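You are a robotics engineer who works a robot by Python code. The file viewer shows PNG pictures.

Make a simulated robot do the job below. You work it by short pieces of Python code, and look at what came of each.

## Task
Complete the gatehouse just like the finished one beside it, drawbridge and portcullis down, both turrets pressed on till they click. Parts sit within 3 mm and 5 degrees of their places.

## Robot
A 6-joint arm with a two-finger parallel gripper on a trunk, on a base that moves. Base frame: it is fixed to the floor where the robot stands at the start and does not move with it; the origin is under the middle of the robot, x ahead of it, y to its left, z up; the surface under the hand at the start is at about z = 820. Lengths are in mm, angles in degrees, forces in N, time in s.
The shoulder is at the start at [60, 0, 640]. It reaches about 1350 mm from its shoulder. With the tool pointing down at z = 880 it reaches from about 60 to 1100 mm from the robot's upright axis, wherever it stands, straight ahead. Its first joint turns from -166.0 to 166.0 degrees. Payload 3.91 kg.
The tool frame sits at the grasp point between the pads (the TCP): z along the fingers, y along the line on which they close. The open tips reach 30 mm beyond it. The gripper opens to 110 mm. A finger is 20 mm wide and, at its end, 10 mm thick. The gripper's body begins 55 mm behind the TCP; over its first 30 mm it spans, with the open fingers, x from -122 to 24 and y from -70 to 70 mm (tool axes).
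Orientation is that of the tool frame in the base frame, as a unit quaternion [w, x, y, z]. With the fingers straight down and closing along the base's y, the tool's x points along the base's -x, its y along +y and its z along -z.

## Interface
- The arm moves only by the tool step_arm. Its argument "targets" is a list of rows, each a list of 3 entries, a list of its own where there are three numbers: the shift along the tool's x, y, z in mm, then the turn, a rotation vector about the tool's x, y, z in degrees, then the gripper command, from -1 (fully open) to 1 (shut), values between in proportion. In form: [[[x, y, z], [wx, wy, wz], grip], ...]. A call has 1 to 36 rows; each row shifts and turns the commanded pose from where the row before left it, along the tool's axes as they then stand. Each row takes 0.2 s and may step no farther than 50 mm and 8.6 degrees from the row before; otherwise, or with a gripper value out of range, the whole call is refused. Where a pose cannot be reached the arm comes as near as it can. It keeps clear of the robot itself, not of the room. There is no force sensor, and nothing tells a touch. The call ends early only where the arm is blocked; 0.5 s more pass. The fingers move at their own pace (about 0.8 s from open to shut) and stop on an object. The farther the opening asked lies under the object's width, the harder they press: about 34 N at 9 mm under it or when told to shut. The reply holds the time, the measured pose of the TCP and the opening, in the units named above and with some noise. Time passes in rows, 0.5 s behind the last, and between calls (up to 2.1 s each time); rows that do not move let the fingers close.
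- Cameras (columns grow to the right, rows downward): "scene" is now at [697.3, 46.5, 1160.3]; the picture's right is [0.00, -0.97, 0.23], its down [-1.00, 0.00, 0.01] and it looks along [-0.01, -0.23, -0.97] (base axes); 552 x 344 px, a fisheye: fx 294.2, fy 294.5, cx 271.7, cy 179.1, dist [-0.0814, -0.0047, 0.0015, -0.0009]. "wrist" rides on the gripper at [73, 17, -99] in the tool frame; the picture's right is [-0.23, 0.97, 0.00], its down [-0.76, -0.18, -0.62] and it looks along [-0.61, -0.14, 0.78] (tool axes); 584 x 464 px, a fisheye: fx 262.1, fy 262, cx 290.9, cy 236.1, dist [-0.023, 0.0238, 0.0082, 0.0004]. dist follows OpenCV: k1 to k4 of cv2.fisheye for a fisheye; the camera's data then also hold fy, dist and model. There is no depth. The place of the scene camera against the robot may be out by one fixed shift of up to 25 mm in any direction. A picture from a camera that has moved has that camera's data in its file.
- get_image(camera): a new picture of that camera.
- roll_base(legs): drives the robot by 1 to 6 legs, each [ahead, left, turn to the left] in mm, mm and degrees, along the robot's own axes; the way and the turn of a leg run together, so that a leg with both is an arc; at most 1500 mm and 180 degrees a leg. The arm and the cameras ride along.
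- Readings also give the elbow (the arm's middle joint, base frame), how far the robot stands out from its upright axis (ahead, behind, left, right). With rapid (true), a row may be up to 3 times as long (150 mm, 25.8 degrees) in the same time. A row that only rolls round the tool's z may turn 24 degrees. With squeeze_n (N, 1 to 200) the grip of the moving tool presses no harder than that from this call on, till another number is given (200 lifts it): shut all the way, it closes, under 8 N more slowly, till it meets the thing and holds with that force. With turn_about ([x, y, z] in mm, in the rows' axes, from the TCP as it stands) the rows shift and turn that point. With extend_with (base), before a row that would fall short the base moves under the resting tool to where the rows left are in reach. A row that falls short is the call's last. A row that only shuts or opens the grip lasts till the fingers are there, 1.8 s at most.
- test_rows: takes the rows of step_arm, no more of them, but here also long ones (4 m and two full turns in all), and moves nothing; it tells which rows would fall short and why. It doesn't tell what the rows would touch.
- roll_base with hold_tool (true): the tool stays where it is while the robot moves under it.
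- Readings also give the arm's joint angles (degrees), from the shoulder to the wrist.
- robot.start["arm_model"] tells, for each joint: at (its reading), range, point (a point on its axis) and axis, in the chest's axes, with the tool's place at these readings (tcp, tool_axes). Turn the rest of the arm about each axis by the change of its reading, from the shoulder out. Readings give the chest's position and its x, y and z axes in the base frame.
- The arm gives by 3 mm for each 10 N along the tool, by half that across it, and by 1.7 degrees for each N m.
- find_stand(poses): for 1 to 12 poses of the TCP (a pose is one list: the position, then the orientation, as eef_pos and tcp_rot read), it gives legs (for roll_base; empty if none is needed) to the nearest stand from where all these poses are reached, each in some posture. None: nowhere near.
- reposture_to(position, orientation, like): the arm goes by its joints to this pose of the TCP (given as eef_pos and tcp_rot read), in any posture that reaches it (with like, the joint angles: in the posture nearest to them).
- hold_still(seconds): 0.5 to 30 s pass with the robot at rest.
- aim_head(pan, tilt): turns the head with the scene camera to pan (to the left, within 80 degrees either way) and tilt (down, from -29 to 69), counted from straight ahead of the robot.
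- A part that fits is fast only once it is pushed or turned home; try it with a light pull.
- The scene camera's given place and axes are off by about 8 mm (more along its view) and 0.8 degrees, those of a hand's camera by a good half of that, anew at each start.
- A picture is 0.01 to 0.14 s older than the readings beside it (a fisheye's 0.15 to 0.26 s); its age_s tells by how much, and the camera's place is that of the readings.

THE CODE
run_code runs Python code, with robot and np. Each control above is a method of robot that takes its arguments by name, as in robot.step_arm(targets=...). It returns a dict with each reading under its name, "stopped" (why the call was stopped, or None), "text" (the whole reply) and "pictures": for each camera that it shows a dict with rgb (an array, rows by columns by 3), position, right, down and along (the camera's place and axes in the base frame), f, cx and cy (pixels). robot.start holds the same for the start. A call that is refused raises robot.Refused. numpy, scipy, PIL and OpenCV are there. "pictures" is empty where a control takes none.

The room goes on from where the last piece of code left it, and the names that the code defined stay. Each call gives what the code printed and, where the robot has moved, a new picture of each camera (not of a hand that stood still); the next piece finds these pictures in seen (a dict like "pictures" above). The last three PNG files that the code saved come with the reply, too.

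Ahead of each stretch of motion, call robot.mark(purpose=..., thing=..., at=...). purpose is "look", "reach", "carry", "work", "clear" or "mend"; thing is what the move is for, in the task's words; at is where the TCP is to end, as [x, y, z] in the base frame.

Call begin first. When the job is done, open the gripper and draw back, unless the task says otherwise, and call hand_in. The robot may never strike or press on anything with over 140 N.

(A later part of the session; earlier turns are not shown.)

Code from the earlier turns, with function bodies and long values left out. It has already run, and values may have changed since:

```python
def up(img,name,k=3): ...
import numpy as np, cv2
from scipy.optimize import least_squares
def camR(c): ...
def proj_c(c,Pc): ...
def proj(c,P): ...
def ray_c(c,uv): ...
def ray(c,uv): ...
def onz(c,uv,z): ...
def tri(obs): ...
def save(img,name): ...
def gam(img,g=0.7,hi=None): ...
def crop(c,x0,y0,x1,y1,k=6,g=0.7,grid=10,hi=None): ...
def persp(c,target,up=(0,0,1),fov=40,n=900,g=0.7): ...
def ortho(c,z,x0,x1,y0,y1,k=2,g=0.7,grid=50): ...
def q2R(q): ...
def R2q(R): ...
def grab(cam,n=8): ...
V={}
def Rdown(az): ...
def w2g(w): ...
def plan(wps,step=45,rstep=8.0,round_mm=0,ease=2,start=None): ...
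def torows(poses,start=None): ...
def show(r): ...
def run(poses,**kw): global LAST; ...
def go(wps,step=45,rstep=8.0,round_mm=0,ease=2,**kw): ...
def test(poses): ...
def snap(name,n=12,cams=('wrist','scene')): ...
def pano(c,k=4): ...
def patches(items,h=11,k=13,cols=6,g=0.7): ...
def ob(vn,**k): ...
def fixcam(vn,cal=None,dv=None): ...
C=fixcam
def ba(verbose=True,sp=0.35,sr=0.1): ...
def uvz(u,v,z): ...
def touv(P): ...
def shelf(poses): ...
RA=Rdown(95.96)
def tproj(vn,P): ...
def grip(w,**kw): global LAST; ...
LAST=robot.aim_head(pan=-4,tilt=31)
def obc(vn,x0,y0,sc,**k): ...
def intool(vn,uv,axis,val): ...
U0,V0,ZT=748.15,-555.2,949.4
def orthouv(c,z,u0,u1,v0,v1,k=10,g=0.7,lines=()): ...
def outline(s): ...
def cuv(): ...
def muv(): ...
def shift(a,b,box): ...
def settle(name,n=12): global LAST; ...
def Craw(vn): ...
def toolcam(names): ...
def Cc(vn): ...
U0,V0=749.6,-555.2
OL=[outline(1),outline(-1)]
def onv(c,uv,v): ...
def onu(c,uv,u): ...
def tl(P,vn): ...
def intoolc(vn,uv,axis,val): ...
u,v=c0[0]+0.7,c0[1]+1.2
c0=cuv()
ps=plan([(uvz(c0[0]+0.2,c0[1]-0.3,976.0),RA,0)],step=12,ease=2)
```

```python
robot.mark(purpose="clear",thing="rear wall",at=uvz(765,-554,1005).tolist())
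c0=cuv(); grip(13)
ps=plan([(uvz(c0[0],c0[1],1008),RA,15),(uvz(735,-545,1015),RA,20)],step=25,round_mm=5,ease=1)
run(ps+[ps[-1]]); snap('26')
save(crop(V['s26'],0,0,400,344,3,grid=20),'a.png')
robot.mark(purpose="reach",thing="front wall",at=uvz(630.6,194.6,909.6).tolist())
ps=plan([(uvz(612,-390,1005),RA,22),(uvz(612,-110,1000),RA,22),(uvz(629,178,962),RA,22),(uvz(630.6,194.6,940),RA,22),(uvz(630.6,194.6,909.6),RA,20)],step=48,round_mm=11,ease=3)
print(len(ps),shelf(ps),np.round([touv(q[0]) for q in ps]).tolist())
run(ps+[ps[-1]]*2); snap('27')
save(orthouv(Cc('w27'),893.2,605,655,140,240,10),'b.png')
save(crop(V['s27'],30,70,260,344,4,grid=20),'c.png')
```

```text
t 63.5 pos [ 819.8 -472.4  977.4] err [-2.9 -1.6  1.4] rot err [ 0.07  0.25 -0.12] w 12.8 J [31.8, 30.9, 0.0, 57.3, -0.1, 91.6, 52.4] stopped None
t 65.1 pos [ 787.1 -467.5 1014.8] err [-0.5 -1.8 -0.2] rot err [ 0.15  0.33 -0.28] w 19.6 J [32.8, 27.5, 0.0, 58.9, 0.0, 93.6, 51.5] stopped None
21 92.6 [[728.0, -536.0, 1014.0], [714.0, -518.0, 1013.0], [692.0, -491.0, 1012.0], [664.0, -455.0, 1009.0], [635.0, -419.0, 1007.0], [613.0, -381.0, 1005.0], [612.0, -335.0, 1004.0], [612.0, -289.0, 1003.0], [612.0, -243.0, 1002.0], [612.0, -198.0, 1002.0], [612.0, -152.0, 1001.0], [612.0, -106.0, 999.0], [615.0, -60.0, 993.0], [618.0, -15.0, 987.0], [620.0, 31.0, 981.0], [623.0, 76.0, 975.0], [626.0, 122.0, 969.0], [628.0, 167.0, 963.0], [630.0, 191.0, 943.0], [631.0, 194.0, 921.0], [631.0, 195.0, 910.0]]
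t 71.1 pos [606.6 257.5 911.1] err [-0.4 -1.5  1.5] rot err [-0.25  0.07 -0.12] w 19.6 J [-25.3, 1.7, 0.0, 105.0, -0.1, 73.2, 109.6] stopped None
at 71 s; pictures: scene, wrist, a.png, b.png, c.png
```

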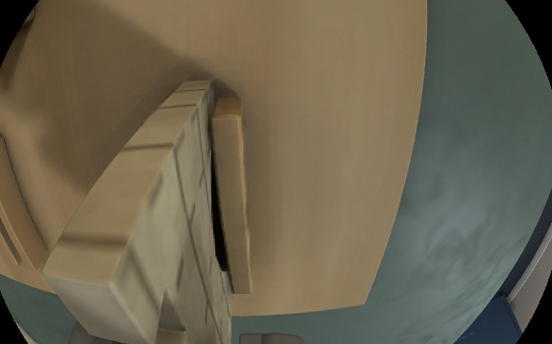

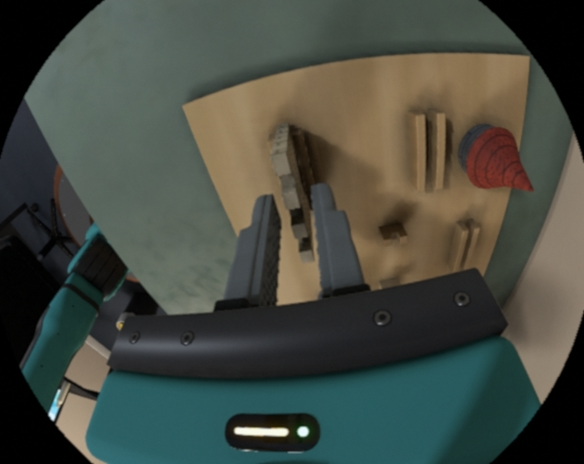

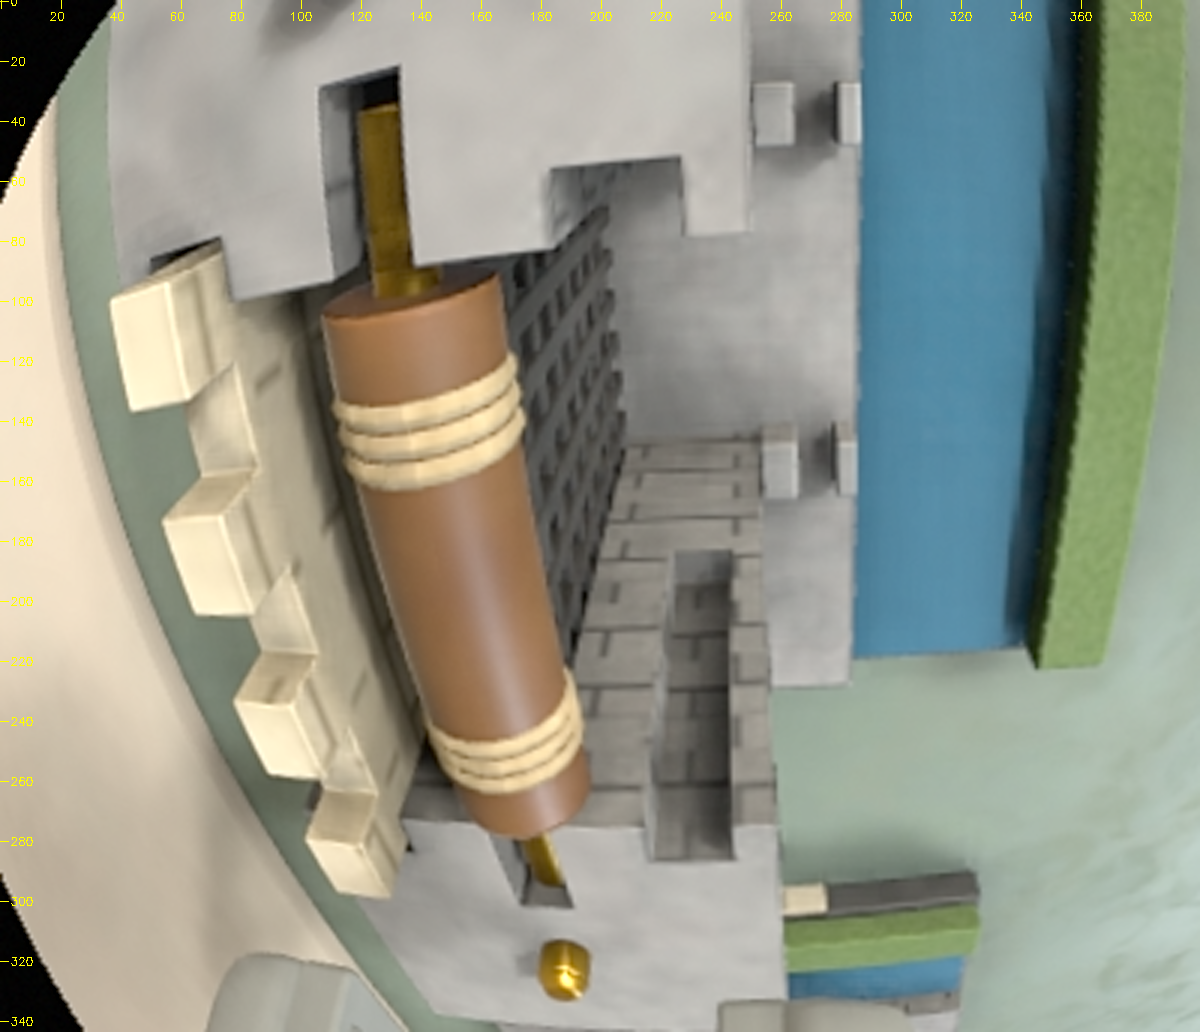

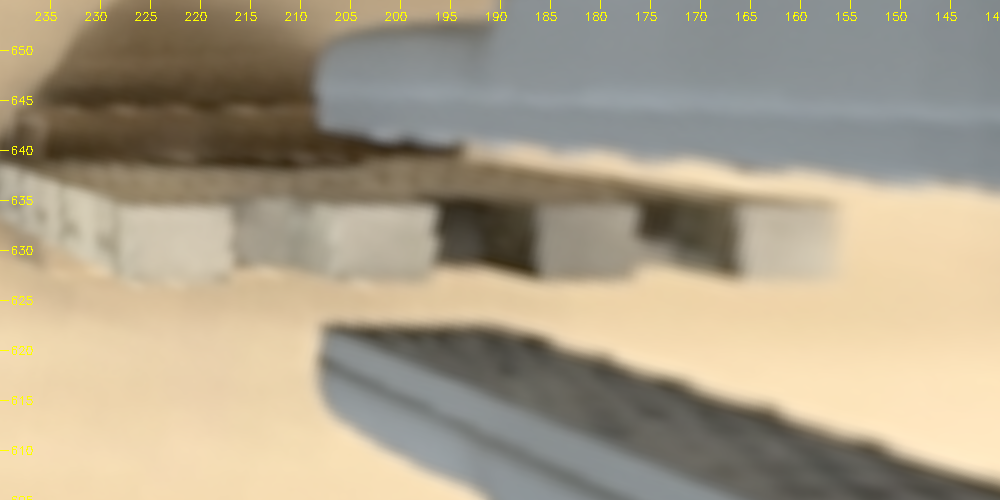

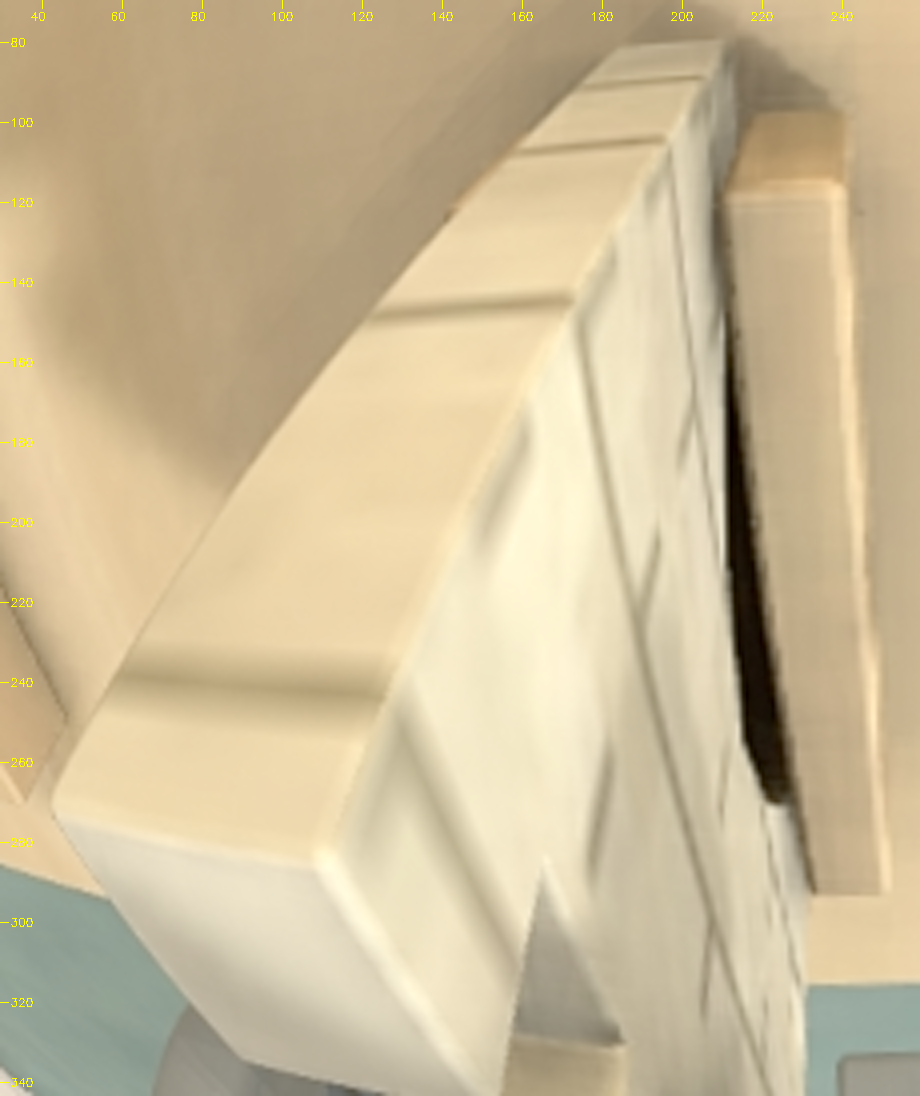

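```python
grip(0); snap('28',4)
robot.mark(purpose="carry",thing="front wall",at=uvz(U0-19.45,V0,976).tolist())
ps=plan([(uvz(630.6,194.6,965),RA,0),(uvz(622,80,1020),RA,0),(uvz(612,-110,1030),RA,0),(uvz(612,-385,1038),RA,0),(uvz(675,-540,1041),RA,0),(uvz(U0-23,V0+2.5,1040),RA,0),(uvz(U0-19.6,V0+2.5,1032.3),RA,0)],step=44,round_mm=11,ease=3)
print(len(ps),shelf(ps),np.round([touv(q[0]) for q in ps]).tolist())
assert 5<LAST['gripper_width']<9
run(ps+[ps[-1]]*2); snap('29')
save(np.vstack([orthouv(Cc(k),ZT,712,757,-620,-490,10,lines=OL) for k in('w29','s29')]),'a.png')
save(np.hstack([crop(V['w29'],255,95,315,175,10),crop(V['s29'],160,50,240,130,10)]),'b.png')
```

```text
t 71.6 pos [607.3 258.4 909.3] err [ 0.3 -0.6 -0.3] rot err [-0.25  0.07 -0.12] w 6.7 J [-25.4, 1.8, 0.0, 105.0, -0.1, 73.2, 109.7] stopped None
23 66.6 [[631.0, 195.0, 921.0], [631.0, 195.0, 942.0], [630.0, 184.0, 969.0], [627.0, 146.0, 988.0], [624.0, 106.0, 1007.0], [621.0, 65.0, 1021.0], [619.0, 22.0, 1023.0], [617.0, -22.0, 1025.0], [614.0, -66.0, 1028.0], [612.0, -110.0, 1030.0], [612.0, -153.0, 1031.0], [612.0, -197.0, 1033.0], [612.0, -241.0, 1034.0], [612.0, -285.0, 1035.0], [612.0, -329.0, 1036.0], [612.0, -373.0, 1038.0], [624.0, -414.0, 1039.0], [640.0, -455.0, 1039.0], [657.0, -495.0, 1040.0], [675.0, -534.0, 1041.0], [703.0, -547.0, 1040.0], [722.0, -551.0, 1037.0], [730.0, -553.0, 1032.0]]
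t 77.5 pos [ 781.6 -472.7 1034.5] err [-1.8  1.2  2.2] rot err [-0.25  0.07 -0.12] w 6.7 J [33.3, 27.8, 0.0, 56.4, -0.1, 95.5, 51.0] stopped None
at 78 s; pictures: scene, wrist, a.png, b.png
```

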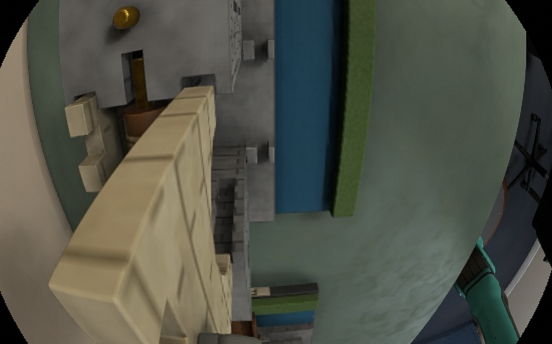

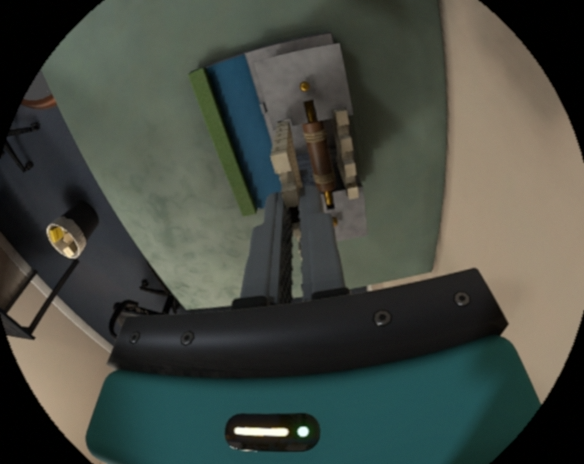

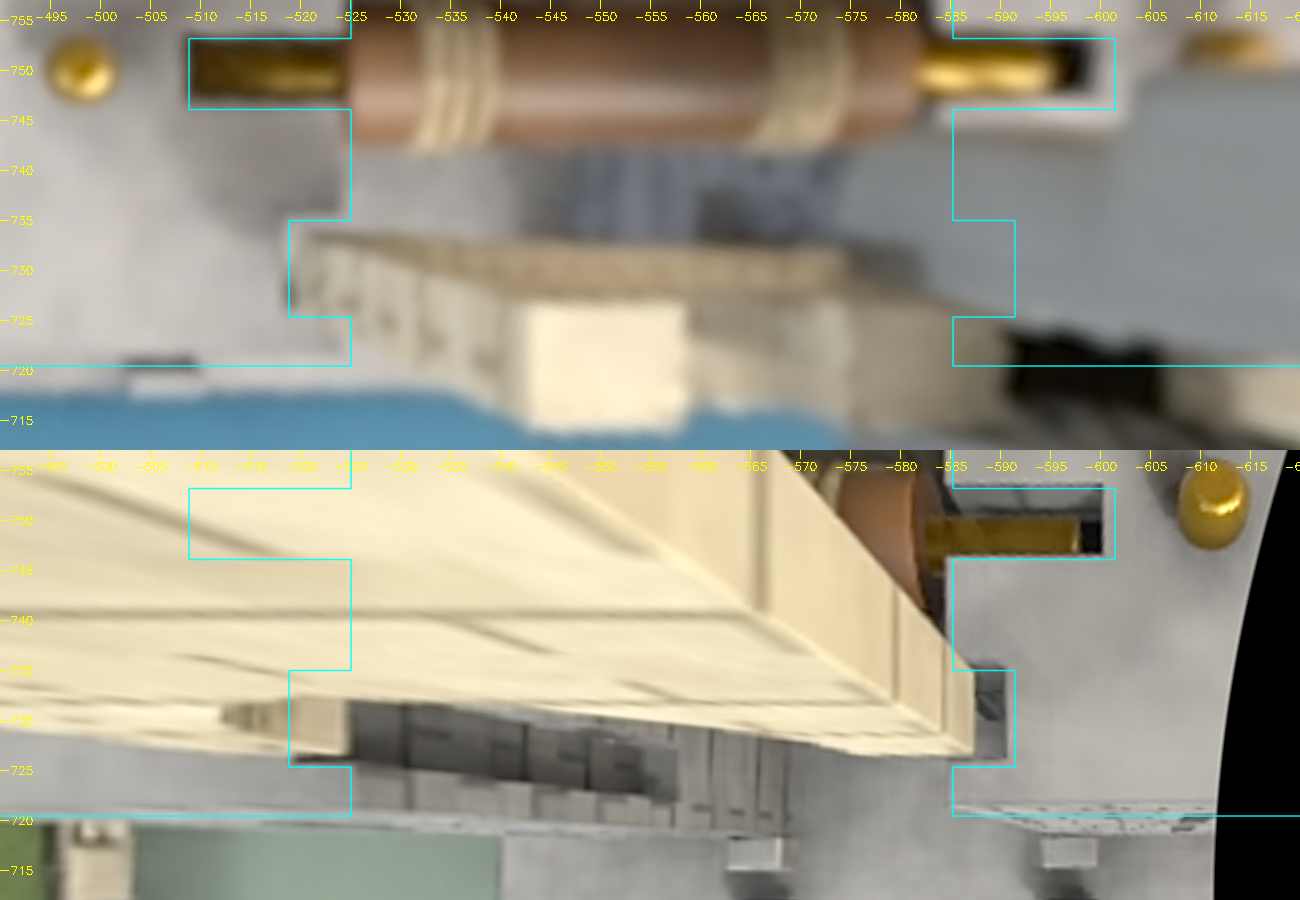

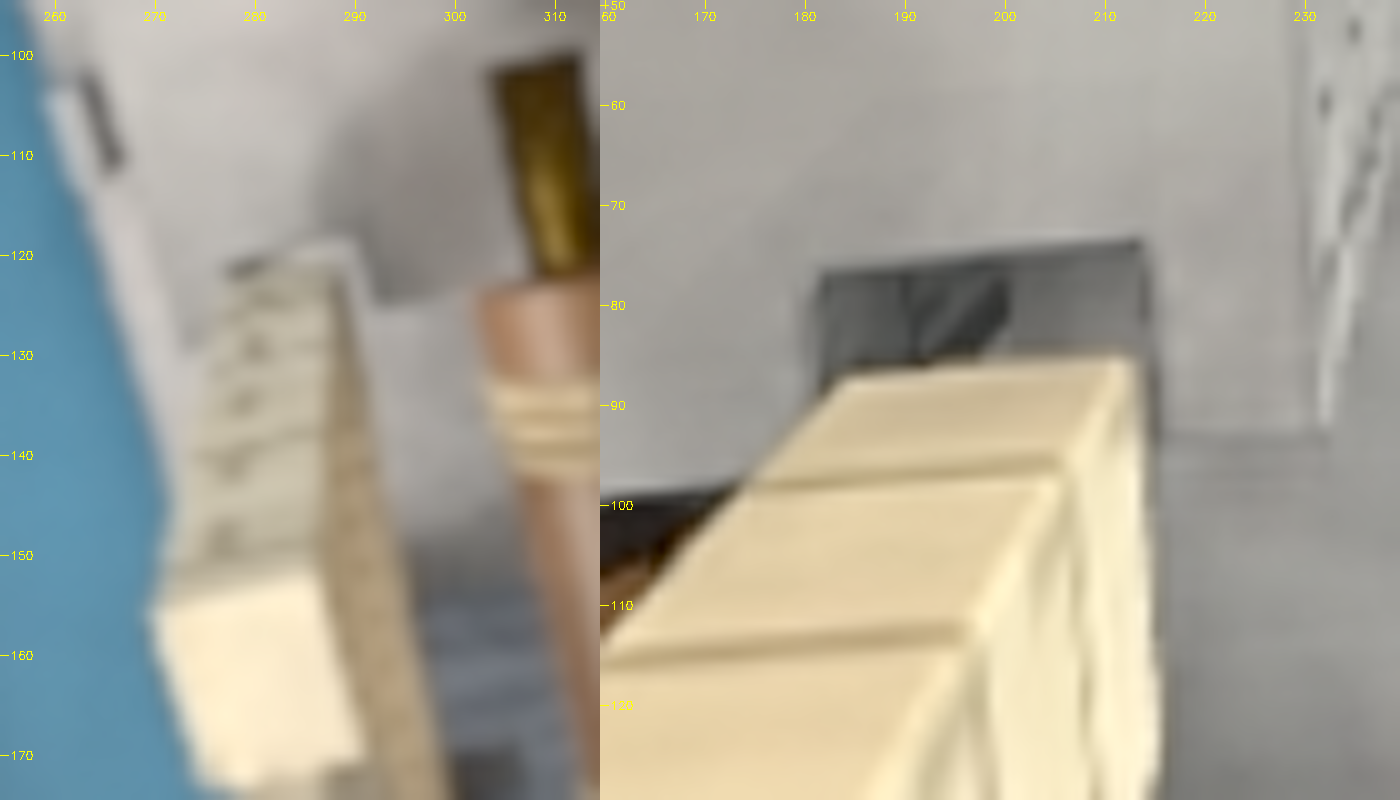

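```python
c0=cuv(); u,v=c0[0]+0.9,c0[1]-1.0
ps=[(uvz(u,v,c0[2]-1),RA,0)]+plan([(uvz(u,v,c0[2]-10.5),RA,0)],step=3.3,ease=0,start=dict(p=uvz(u,v,c0[2]-1),R=RA,w=0))
run(ps+[ps[-1]]*2); snap('30')
save(np.vstack([orthouv(Cc(k),ZT,712,757,-620,-490,10,lines=OL) for k in('w30','s30')]),'a.png')
save(np.hstack([crop(V['w30'],255,95,315,175,10),crop(V['s30'],160,50,240,130,10)]),'b.png')
```

```text
t 78.8 pos [ 784.1 -475.1 1021.4] err [-0.3 -0.3 -0.4] rot err [-0.17  0.15 -0.12] w 6.7 J [33.4, 27.8, 0.0, 57.7, -0.1, 94.3, 50.9] stopped None
at 79 s; pictures: scene, wrist, a.png, b.png
```

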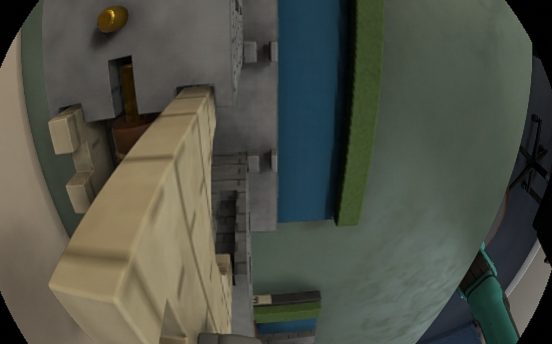

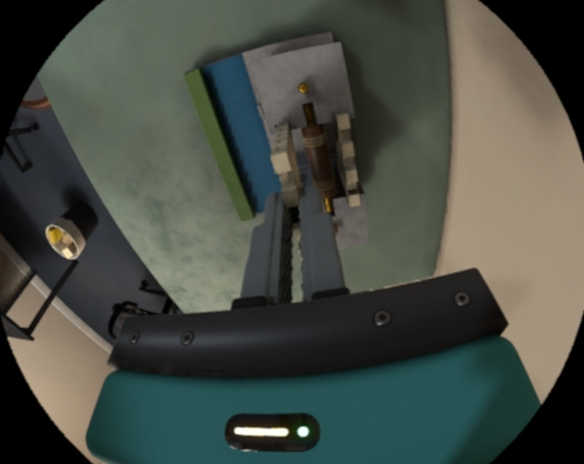

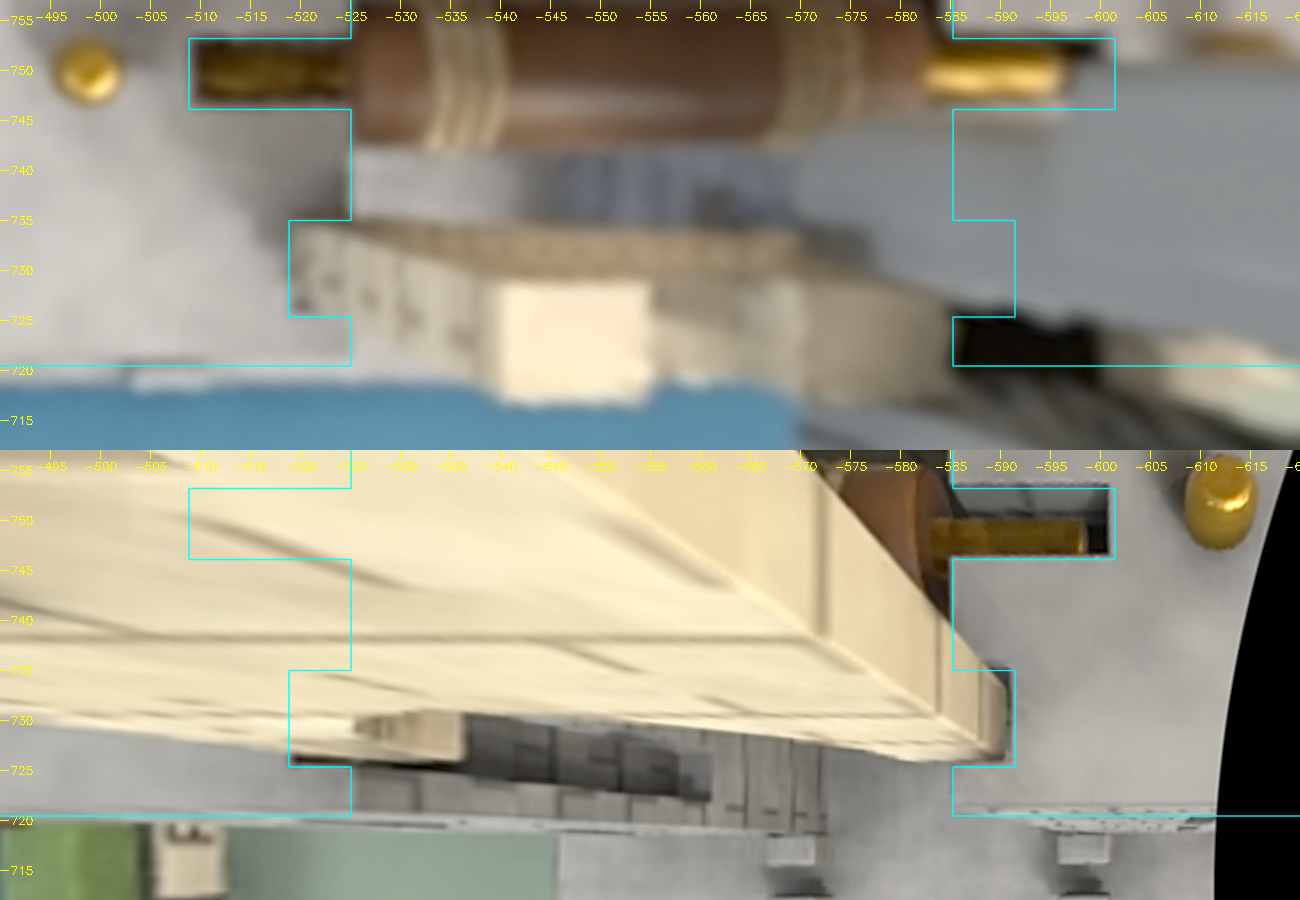

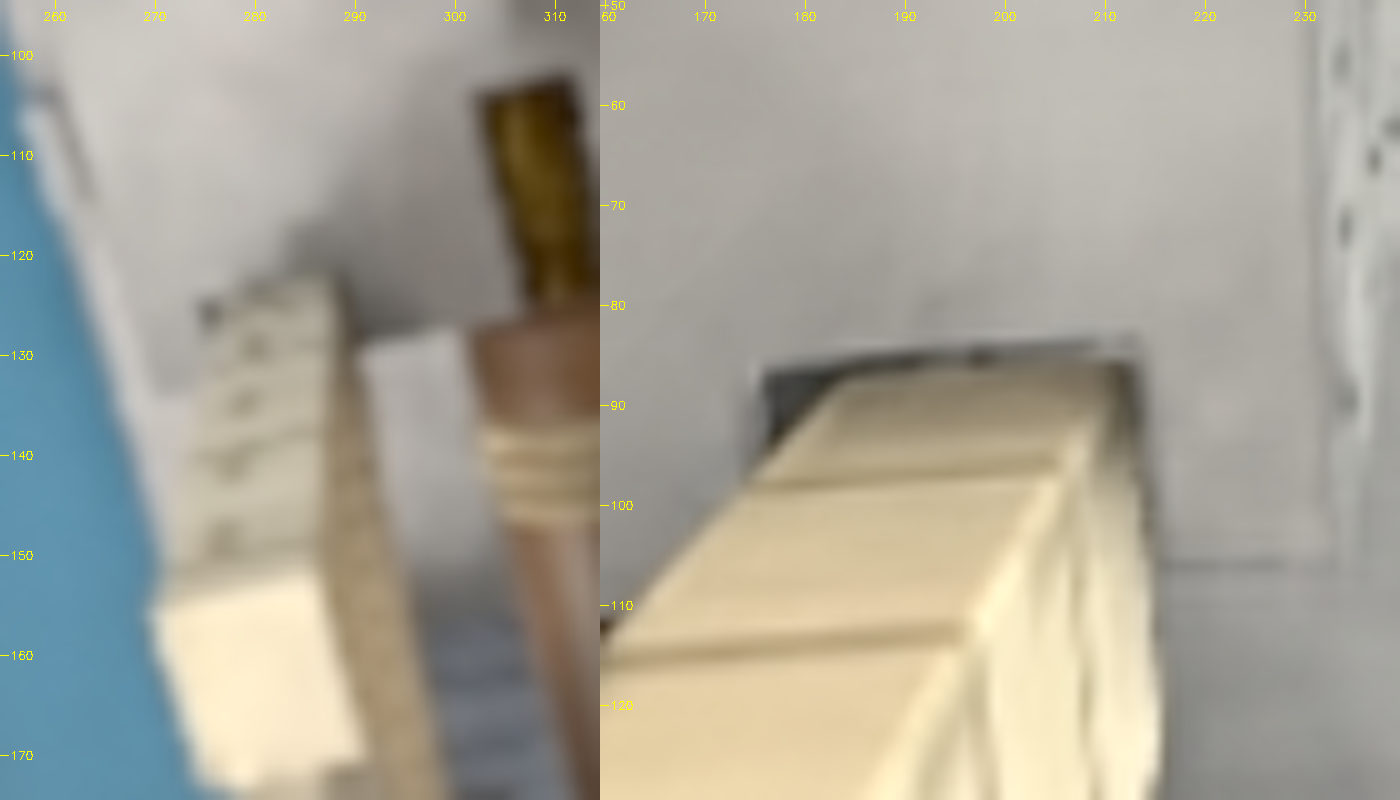

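```python
c0=cuv()
ps=plan([(uvz(c0[0]+0.3,c0[1]-0.2,975.4),RA,0)],step=12,ease=2)
r=run(ps+[ps[-1]]); snap('31',4)
assert r['stopped'] is None and abs(muv()[2]-975.4)<3.5
robot.mark(purpose="clear",thing="front wall",at=uvz(700,-548,1010).tolist())
c0=cuv(); grip(13)
ps=plan([(uvz(c0[0],c0[1],1005),RA,15),(uvz(700,-545,1010),RA,30)],step=25,round_mm=5,ease=1)
run(ps+[ps[-1]]*2); snap('32')
save(crop(V['s32'],0,0,400,344,4,grid=20),'a.png')
save(crop(V['w32'],190,30,420,290,5,grid=20),'b.png')
```

```text
t 80.4 pos [ 783.2 -477.   976. ] err [-1.6 -2.   0.6] rot err [-0.09  0.24 -0.21] w 6.7 J [33.4, 27.3, 0.0, 63.3, -0.1, 89.3, 50.8] stopped None
t 81.0 pos [ 781.7 -476.8  977.6] err [-3.1 -1.8  2.2] rot err [0.06 0.41 0.04] w 12.2 J [33.4, 27.3, 0.0, 63.2, -0.1, 89.5, 50.7] stopped None
t 82.4 pos [ 751.6 -471.9 1010.5] err [-1.2 -2.5  0.5] rot err [ 0.16  0.01 -0.12] w 30.4 J [34.4, 24.2, 0.0, 64.6, 0.2, 91.1, 49.8] stopped None
at 82 s; pictures: scene, wrist, a.png, b.png
```

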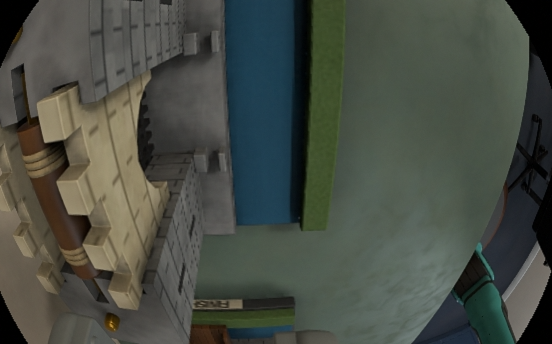

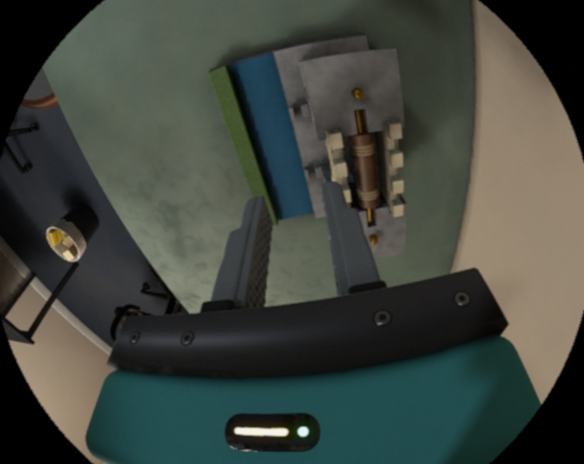

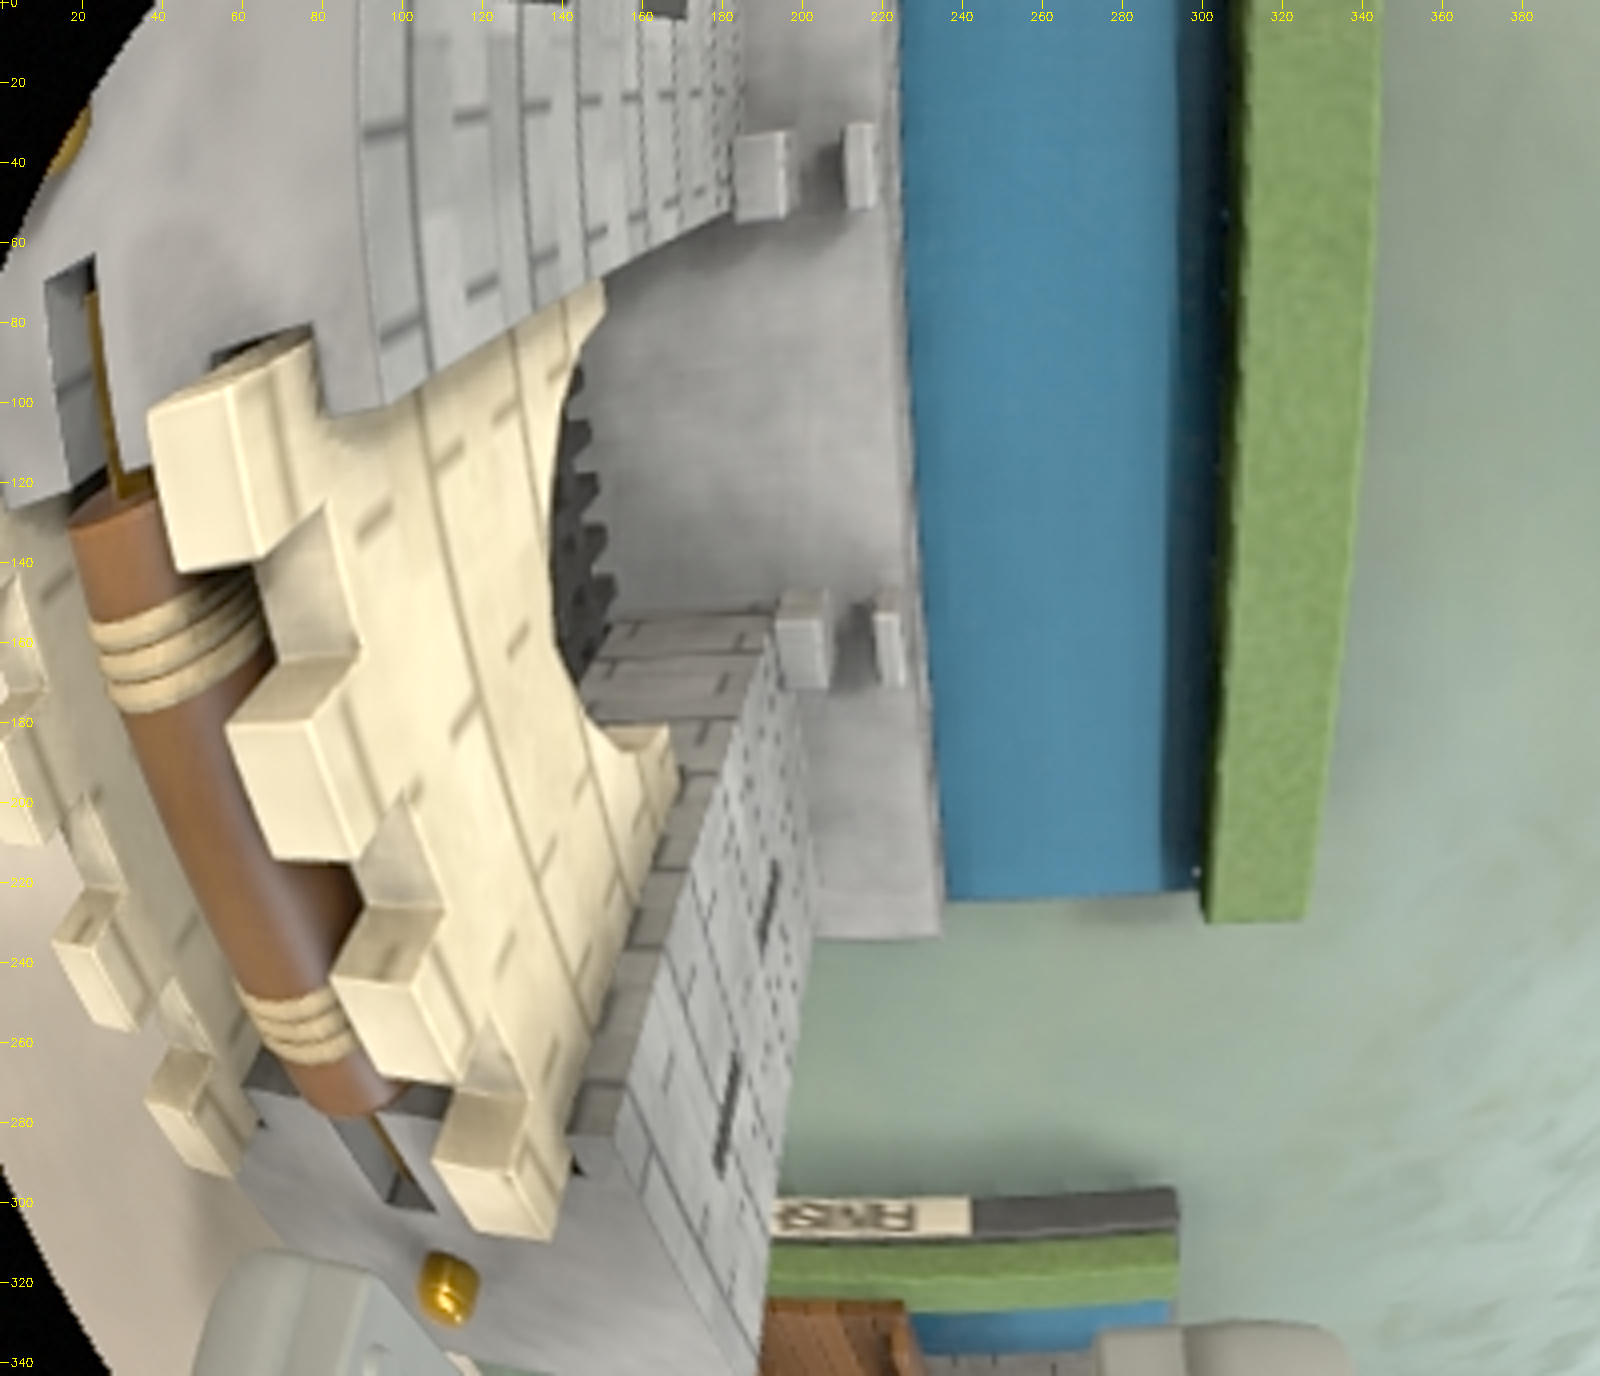

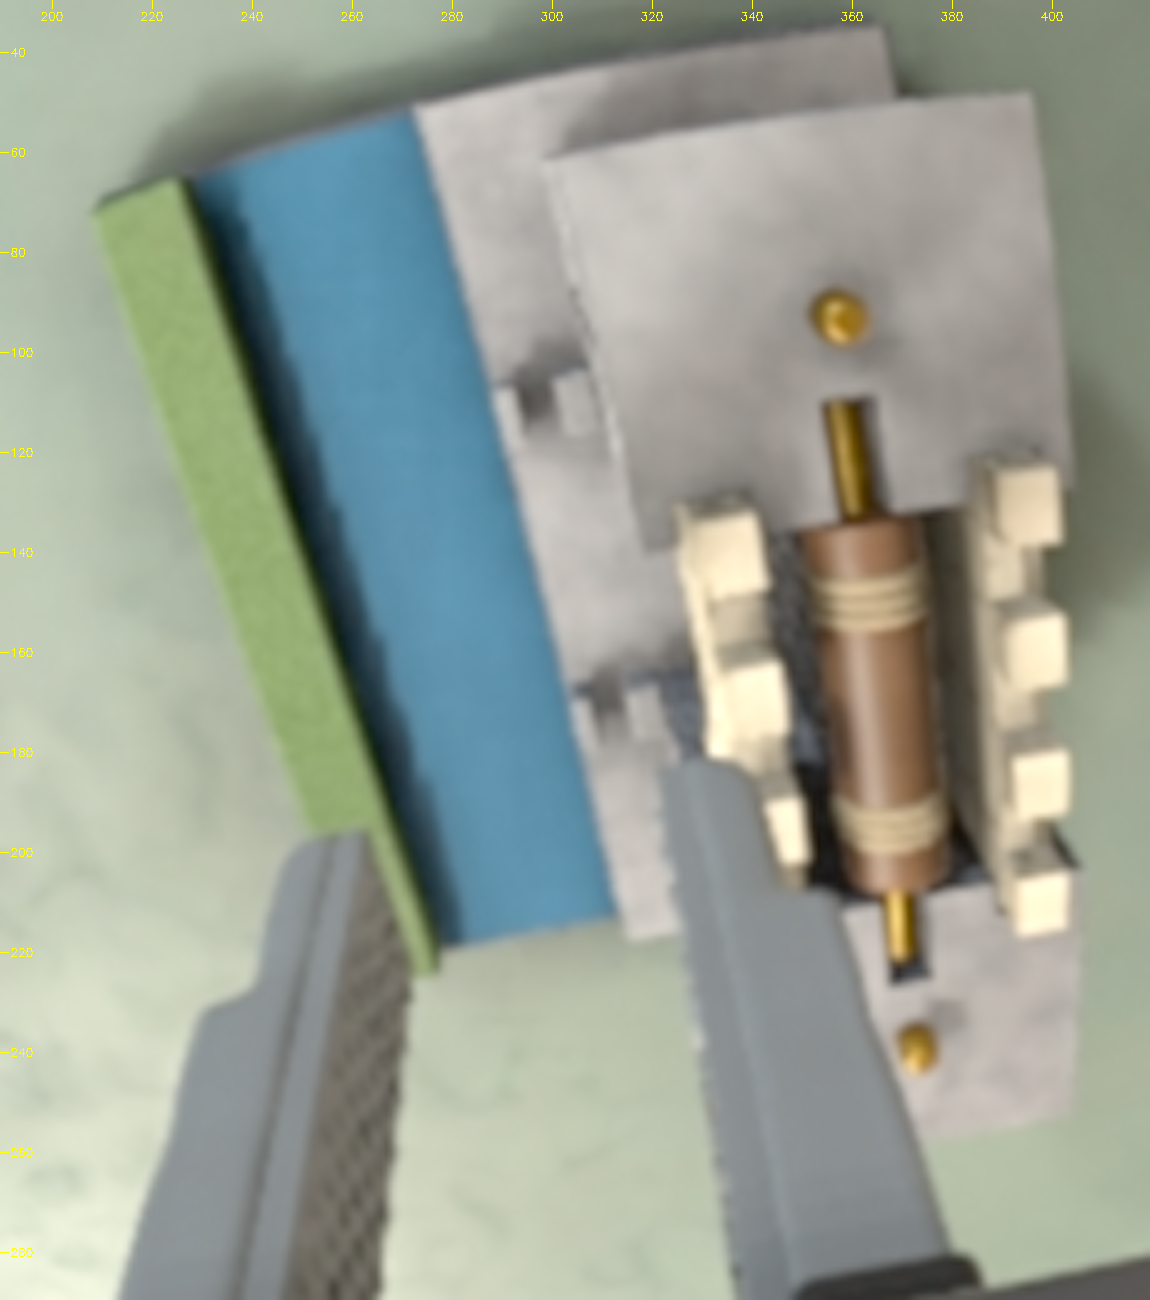

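```python
def circ(ctr,r,z,n=90):
    a=np.linspace(0,2*np.pi,n); return np.stack([uvz(ctr[0]+r*np.cos(t),ctr[1]+r*np.sin(t),z) for t in a])
def overlay(c,box,k,curves,g=0.7,grid=20):
    x0,y0,x1,y1=box; im=crop(c,x0,y0,x1,y1,k,g,grid)
    for cv_,col in curves:
        q=(proj(c,cv_)-[x0,y0]+.5)*k-.5
        for a in q: cv2.circle(im,(int(a[0]*8),int(a[1]*8)),8,col,-1,cv2.LINE_AA,3)
    return im
# eave and base circles from silhouette picks
def fitcirc(obs,x0,fixz=None):
    def f(x):
        z=fixz if fixz is not None else x[3]; r=[]
        for c,uvs in obs:
            q=touv(onz(c,np.array(uvs,float),z)); r.append(np.hypot(q[:,0]-x[0],q[:,1]-x[1])-x[2])
        return np.concatenate(r)
    s=least_squares(f,x0[:3] if fixz is not None else x0); return np.round(s.x,2),np.round(np.std(s.fun),2)
P6=lambda x0,y0,k,L:[(x0+X/k-.5,y0+Y/k-.5) for X,Y in L]
eave_s5=P6(295,0,6,[(400,422),(300,452),(215,530),(160,640),(146,730),(160,840),(200,920),(280,993),(380,1020)])
eave_s4=P6(0,45,6,[(850,557),(740,600),(684,720),(720,835),(850,900),(970,840),(1012,725),(960,598)])
eave_s1=P6(130,60,5,[(1238,752),(1150,785),(1111,880),(1150,968),(1232,1000),(1320,965),(1359,870),(1320,782)])
print('eave t2',fitcirc([(C('s5'),eave_s5),(C('s4'),eave_s4),(C('s1'),eave_s1)],[643,34,25,850]))
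base_s5=P6(295,0,6,[(250,457),(170,510),(105,610),(84,710),(100,800),(150,875)])
print('base t2',fitcirc([(C('s5'),base_s5)],[643,34,22],832.1))
eave_w5=P6(55,0,6,[(1330,70),(1190,120),(1124,255),(1185,385),(1325,442),(1465,385),(1527,250),(1470,120)])
print('eave t1',fitcirc([(C('w5'),eave_w5)],[786,182,25],851))
save(np.hstack([crop(V['s16'],300,0,552,200,4,grid=20),crop(V['s17'],380,0,552,344,4,grid=20)[:800]]),'a.png')
save(np.hstack([crop(V['w27'],445,110,545,210,9),crop(V['w22'],325,120,425,220,9)]),'b.png')
```

```text
eave t2 (array([642.93,  34.23,  26.66, 849.65]), np.float64(0.33))
base t2 (array([642.75,  34.6 ,  23.87]), np.float64(0.24))
eave t1 (array([786.64, 182.94,  26.61]), np.float64(0.25))
at 82 s; pictures: a.png, b.png
```

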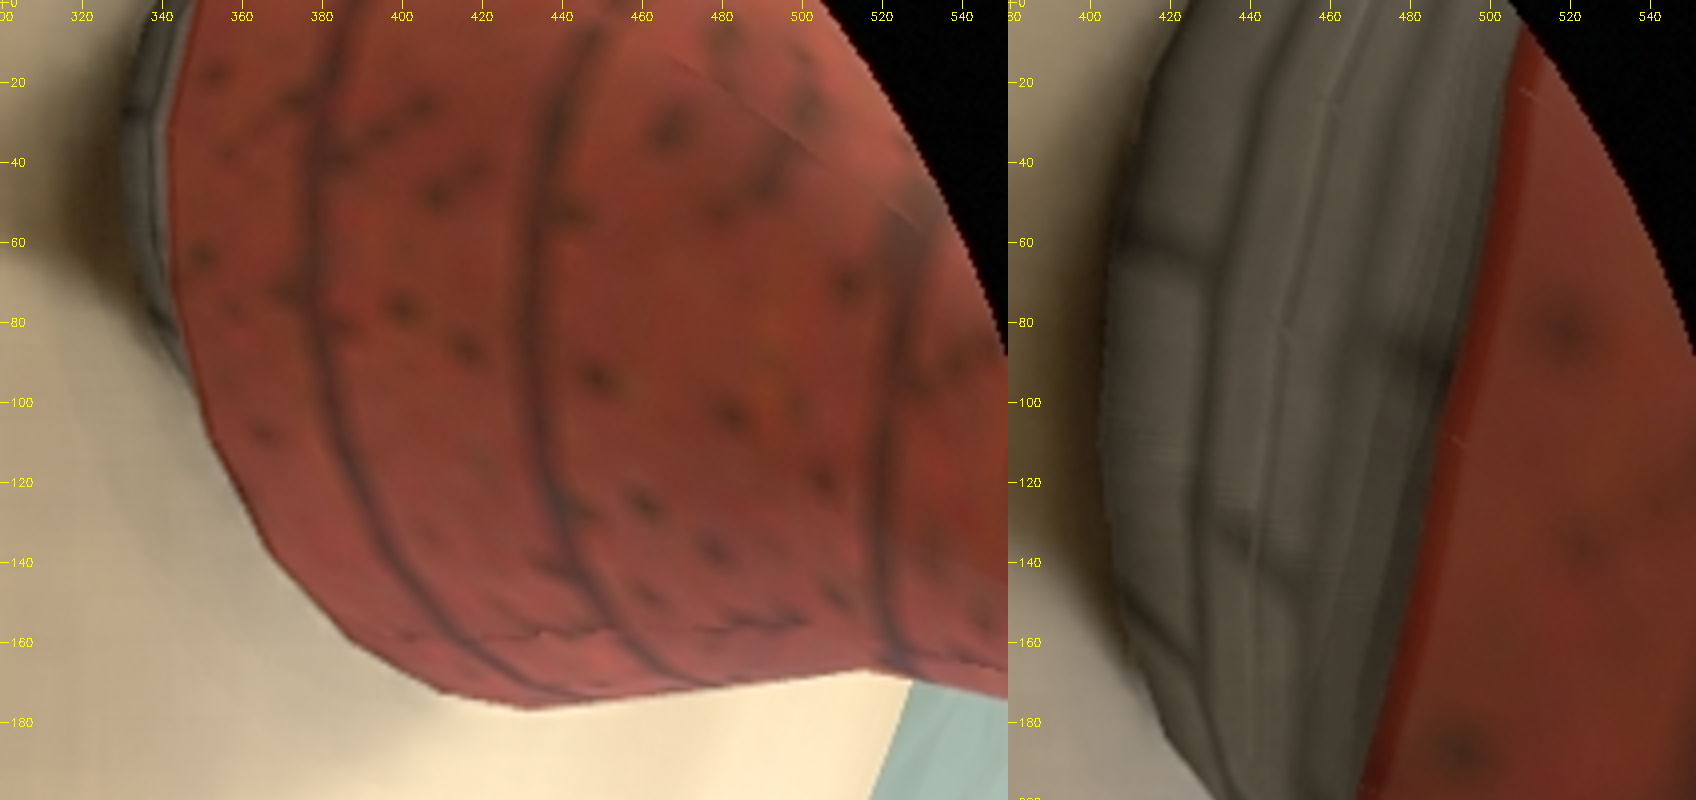

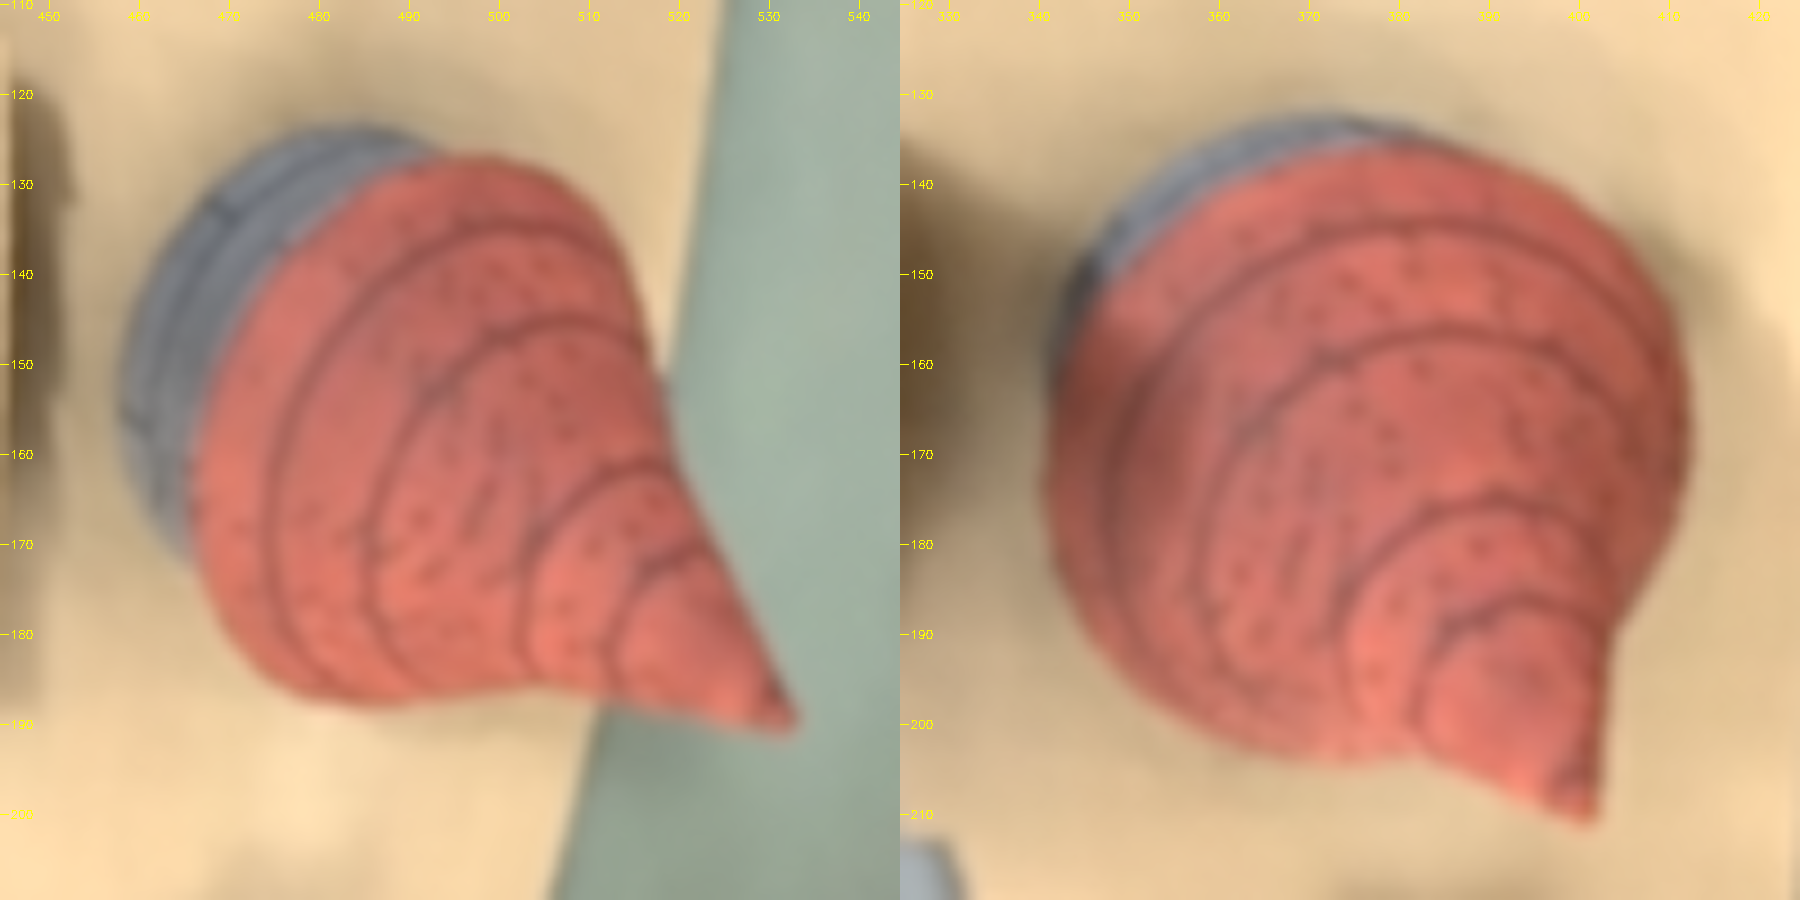

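```python
robot.mark(purpose="reach",thing="first turret",at=uvz(643.3,35.5,866.5).tolist())
ps=plan([(uvz(612,-400,1005),RA,31),(uvz(612,-150,1000),RA,34),(uvz(640,15,972),RA,60),(uvz(643.3,35.5,935),RA,60),(uvz(643.3,35.5,866.5),RA,60)],step=46,round_mm=11,ease=3)
print(len(ps),shelf(ps),np.round([touv(q[0]) for q in ps]).tolist())
run(ps+[ps[-1]]*2); snap('33')
ZE=849.65
save(orthouv(Cc('w33'),ZE,600,700,-10,90,9,lines=[[(643.3+26.6*np.cos(t),34.5+26.6*np.sin(t)) for t in np.linspace(0,6.3,60)]]),'a.png')
```

```text
19 97.9 [[694.0, -536.0, 1010.0], [683.0, -517.0, 1009.0], [666.0, -489.0, 1008.0], [643.0, -451.0, 1007.0], [621.0, -414.0, 1005.0], [612.0, -373.0, 1004.0], [612.0, -329.0, 1004.0], [612.0, -285.0, 1003.0], [612.0, -241.0, 1002.0], [612.0, -198.0, 1001.0], [612.0, -154.0, 1000.0], [619.0, -111.0, 993.0], [626.0, -69.0, 986.0], [633.0, -26.0, 979.0], [640.0, 14.0, 968.0], [643.0, 34.0, 932.0], [643.0, 35.0, 899.0], [643.0, 36.0, 877.0], [643.0, 35.0, 866.0]]
t 87.4 pos [633.6 101.7 868. ] err [-2.5 -0.4  1.5] rot err [ 0.    0.   -0.21] w 59.5 J [-10.0, 0.8, 0.0, 110.6, 0.1, 68.4, 94.3] stopped None
at 87 s; pictures: scene, wrist, a.png
```

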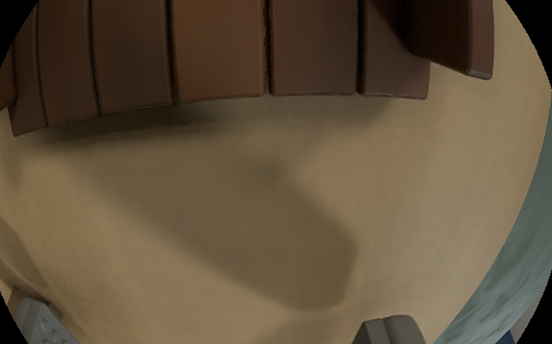

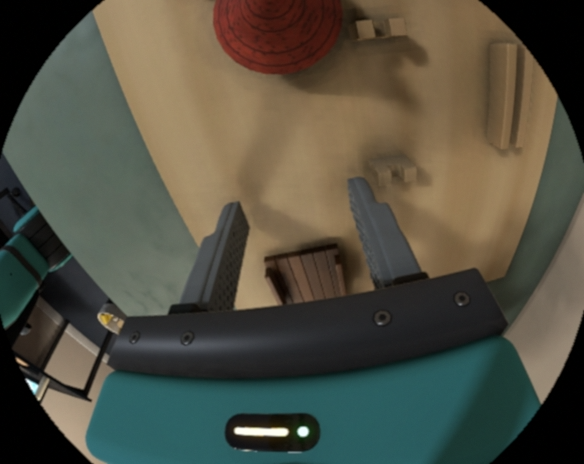

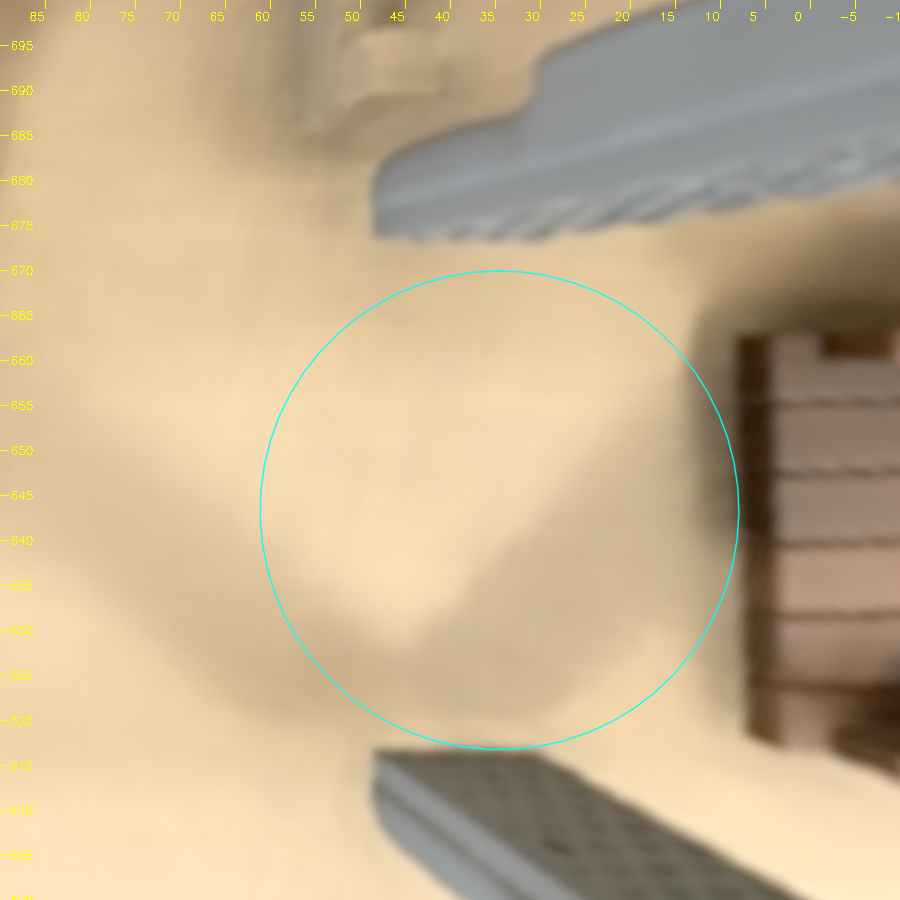

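```python
save(crop(V['w33'],195,0,425,100,7),'a.png')
save(np.hstack([orthouv(Cc('w33'),832.1,590,800,-30,200,3.5),orthouv(Cc('w27'),832.1,590,800,40,270,3.5)]),'b.png')
for k in('s21','w21','s27','w27','s28'):
    print(k,np.round(proj(Cc(k),uvz(650,130,850))),np.round(proj(Cc(k),uvz(643,34,850))))
```

```text
s21 [497.  32.] [ 444. -127.]
w21 [220. 258.] [250. 319.]
s27 [93. -6.] [ 187. -162.]
w27 [335. 243.] [339. 311.]
s28 [93. -6.] [ 187. -162.]
at 87 s; pictures: a.png, b.png
```

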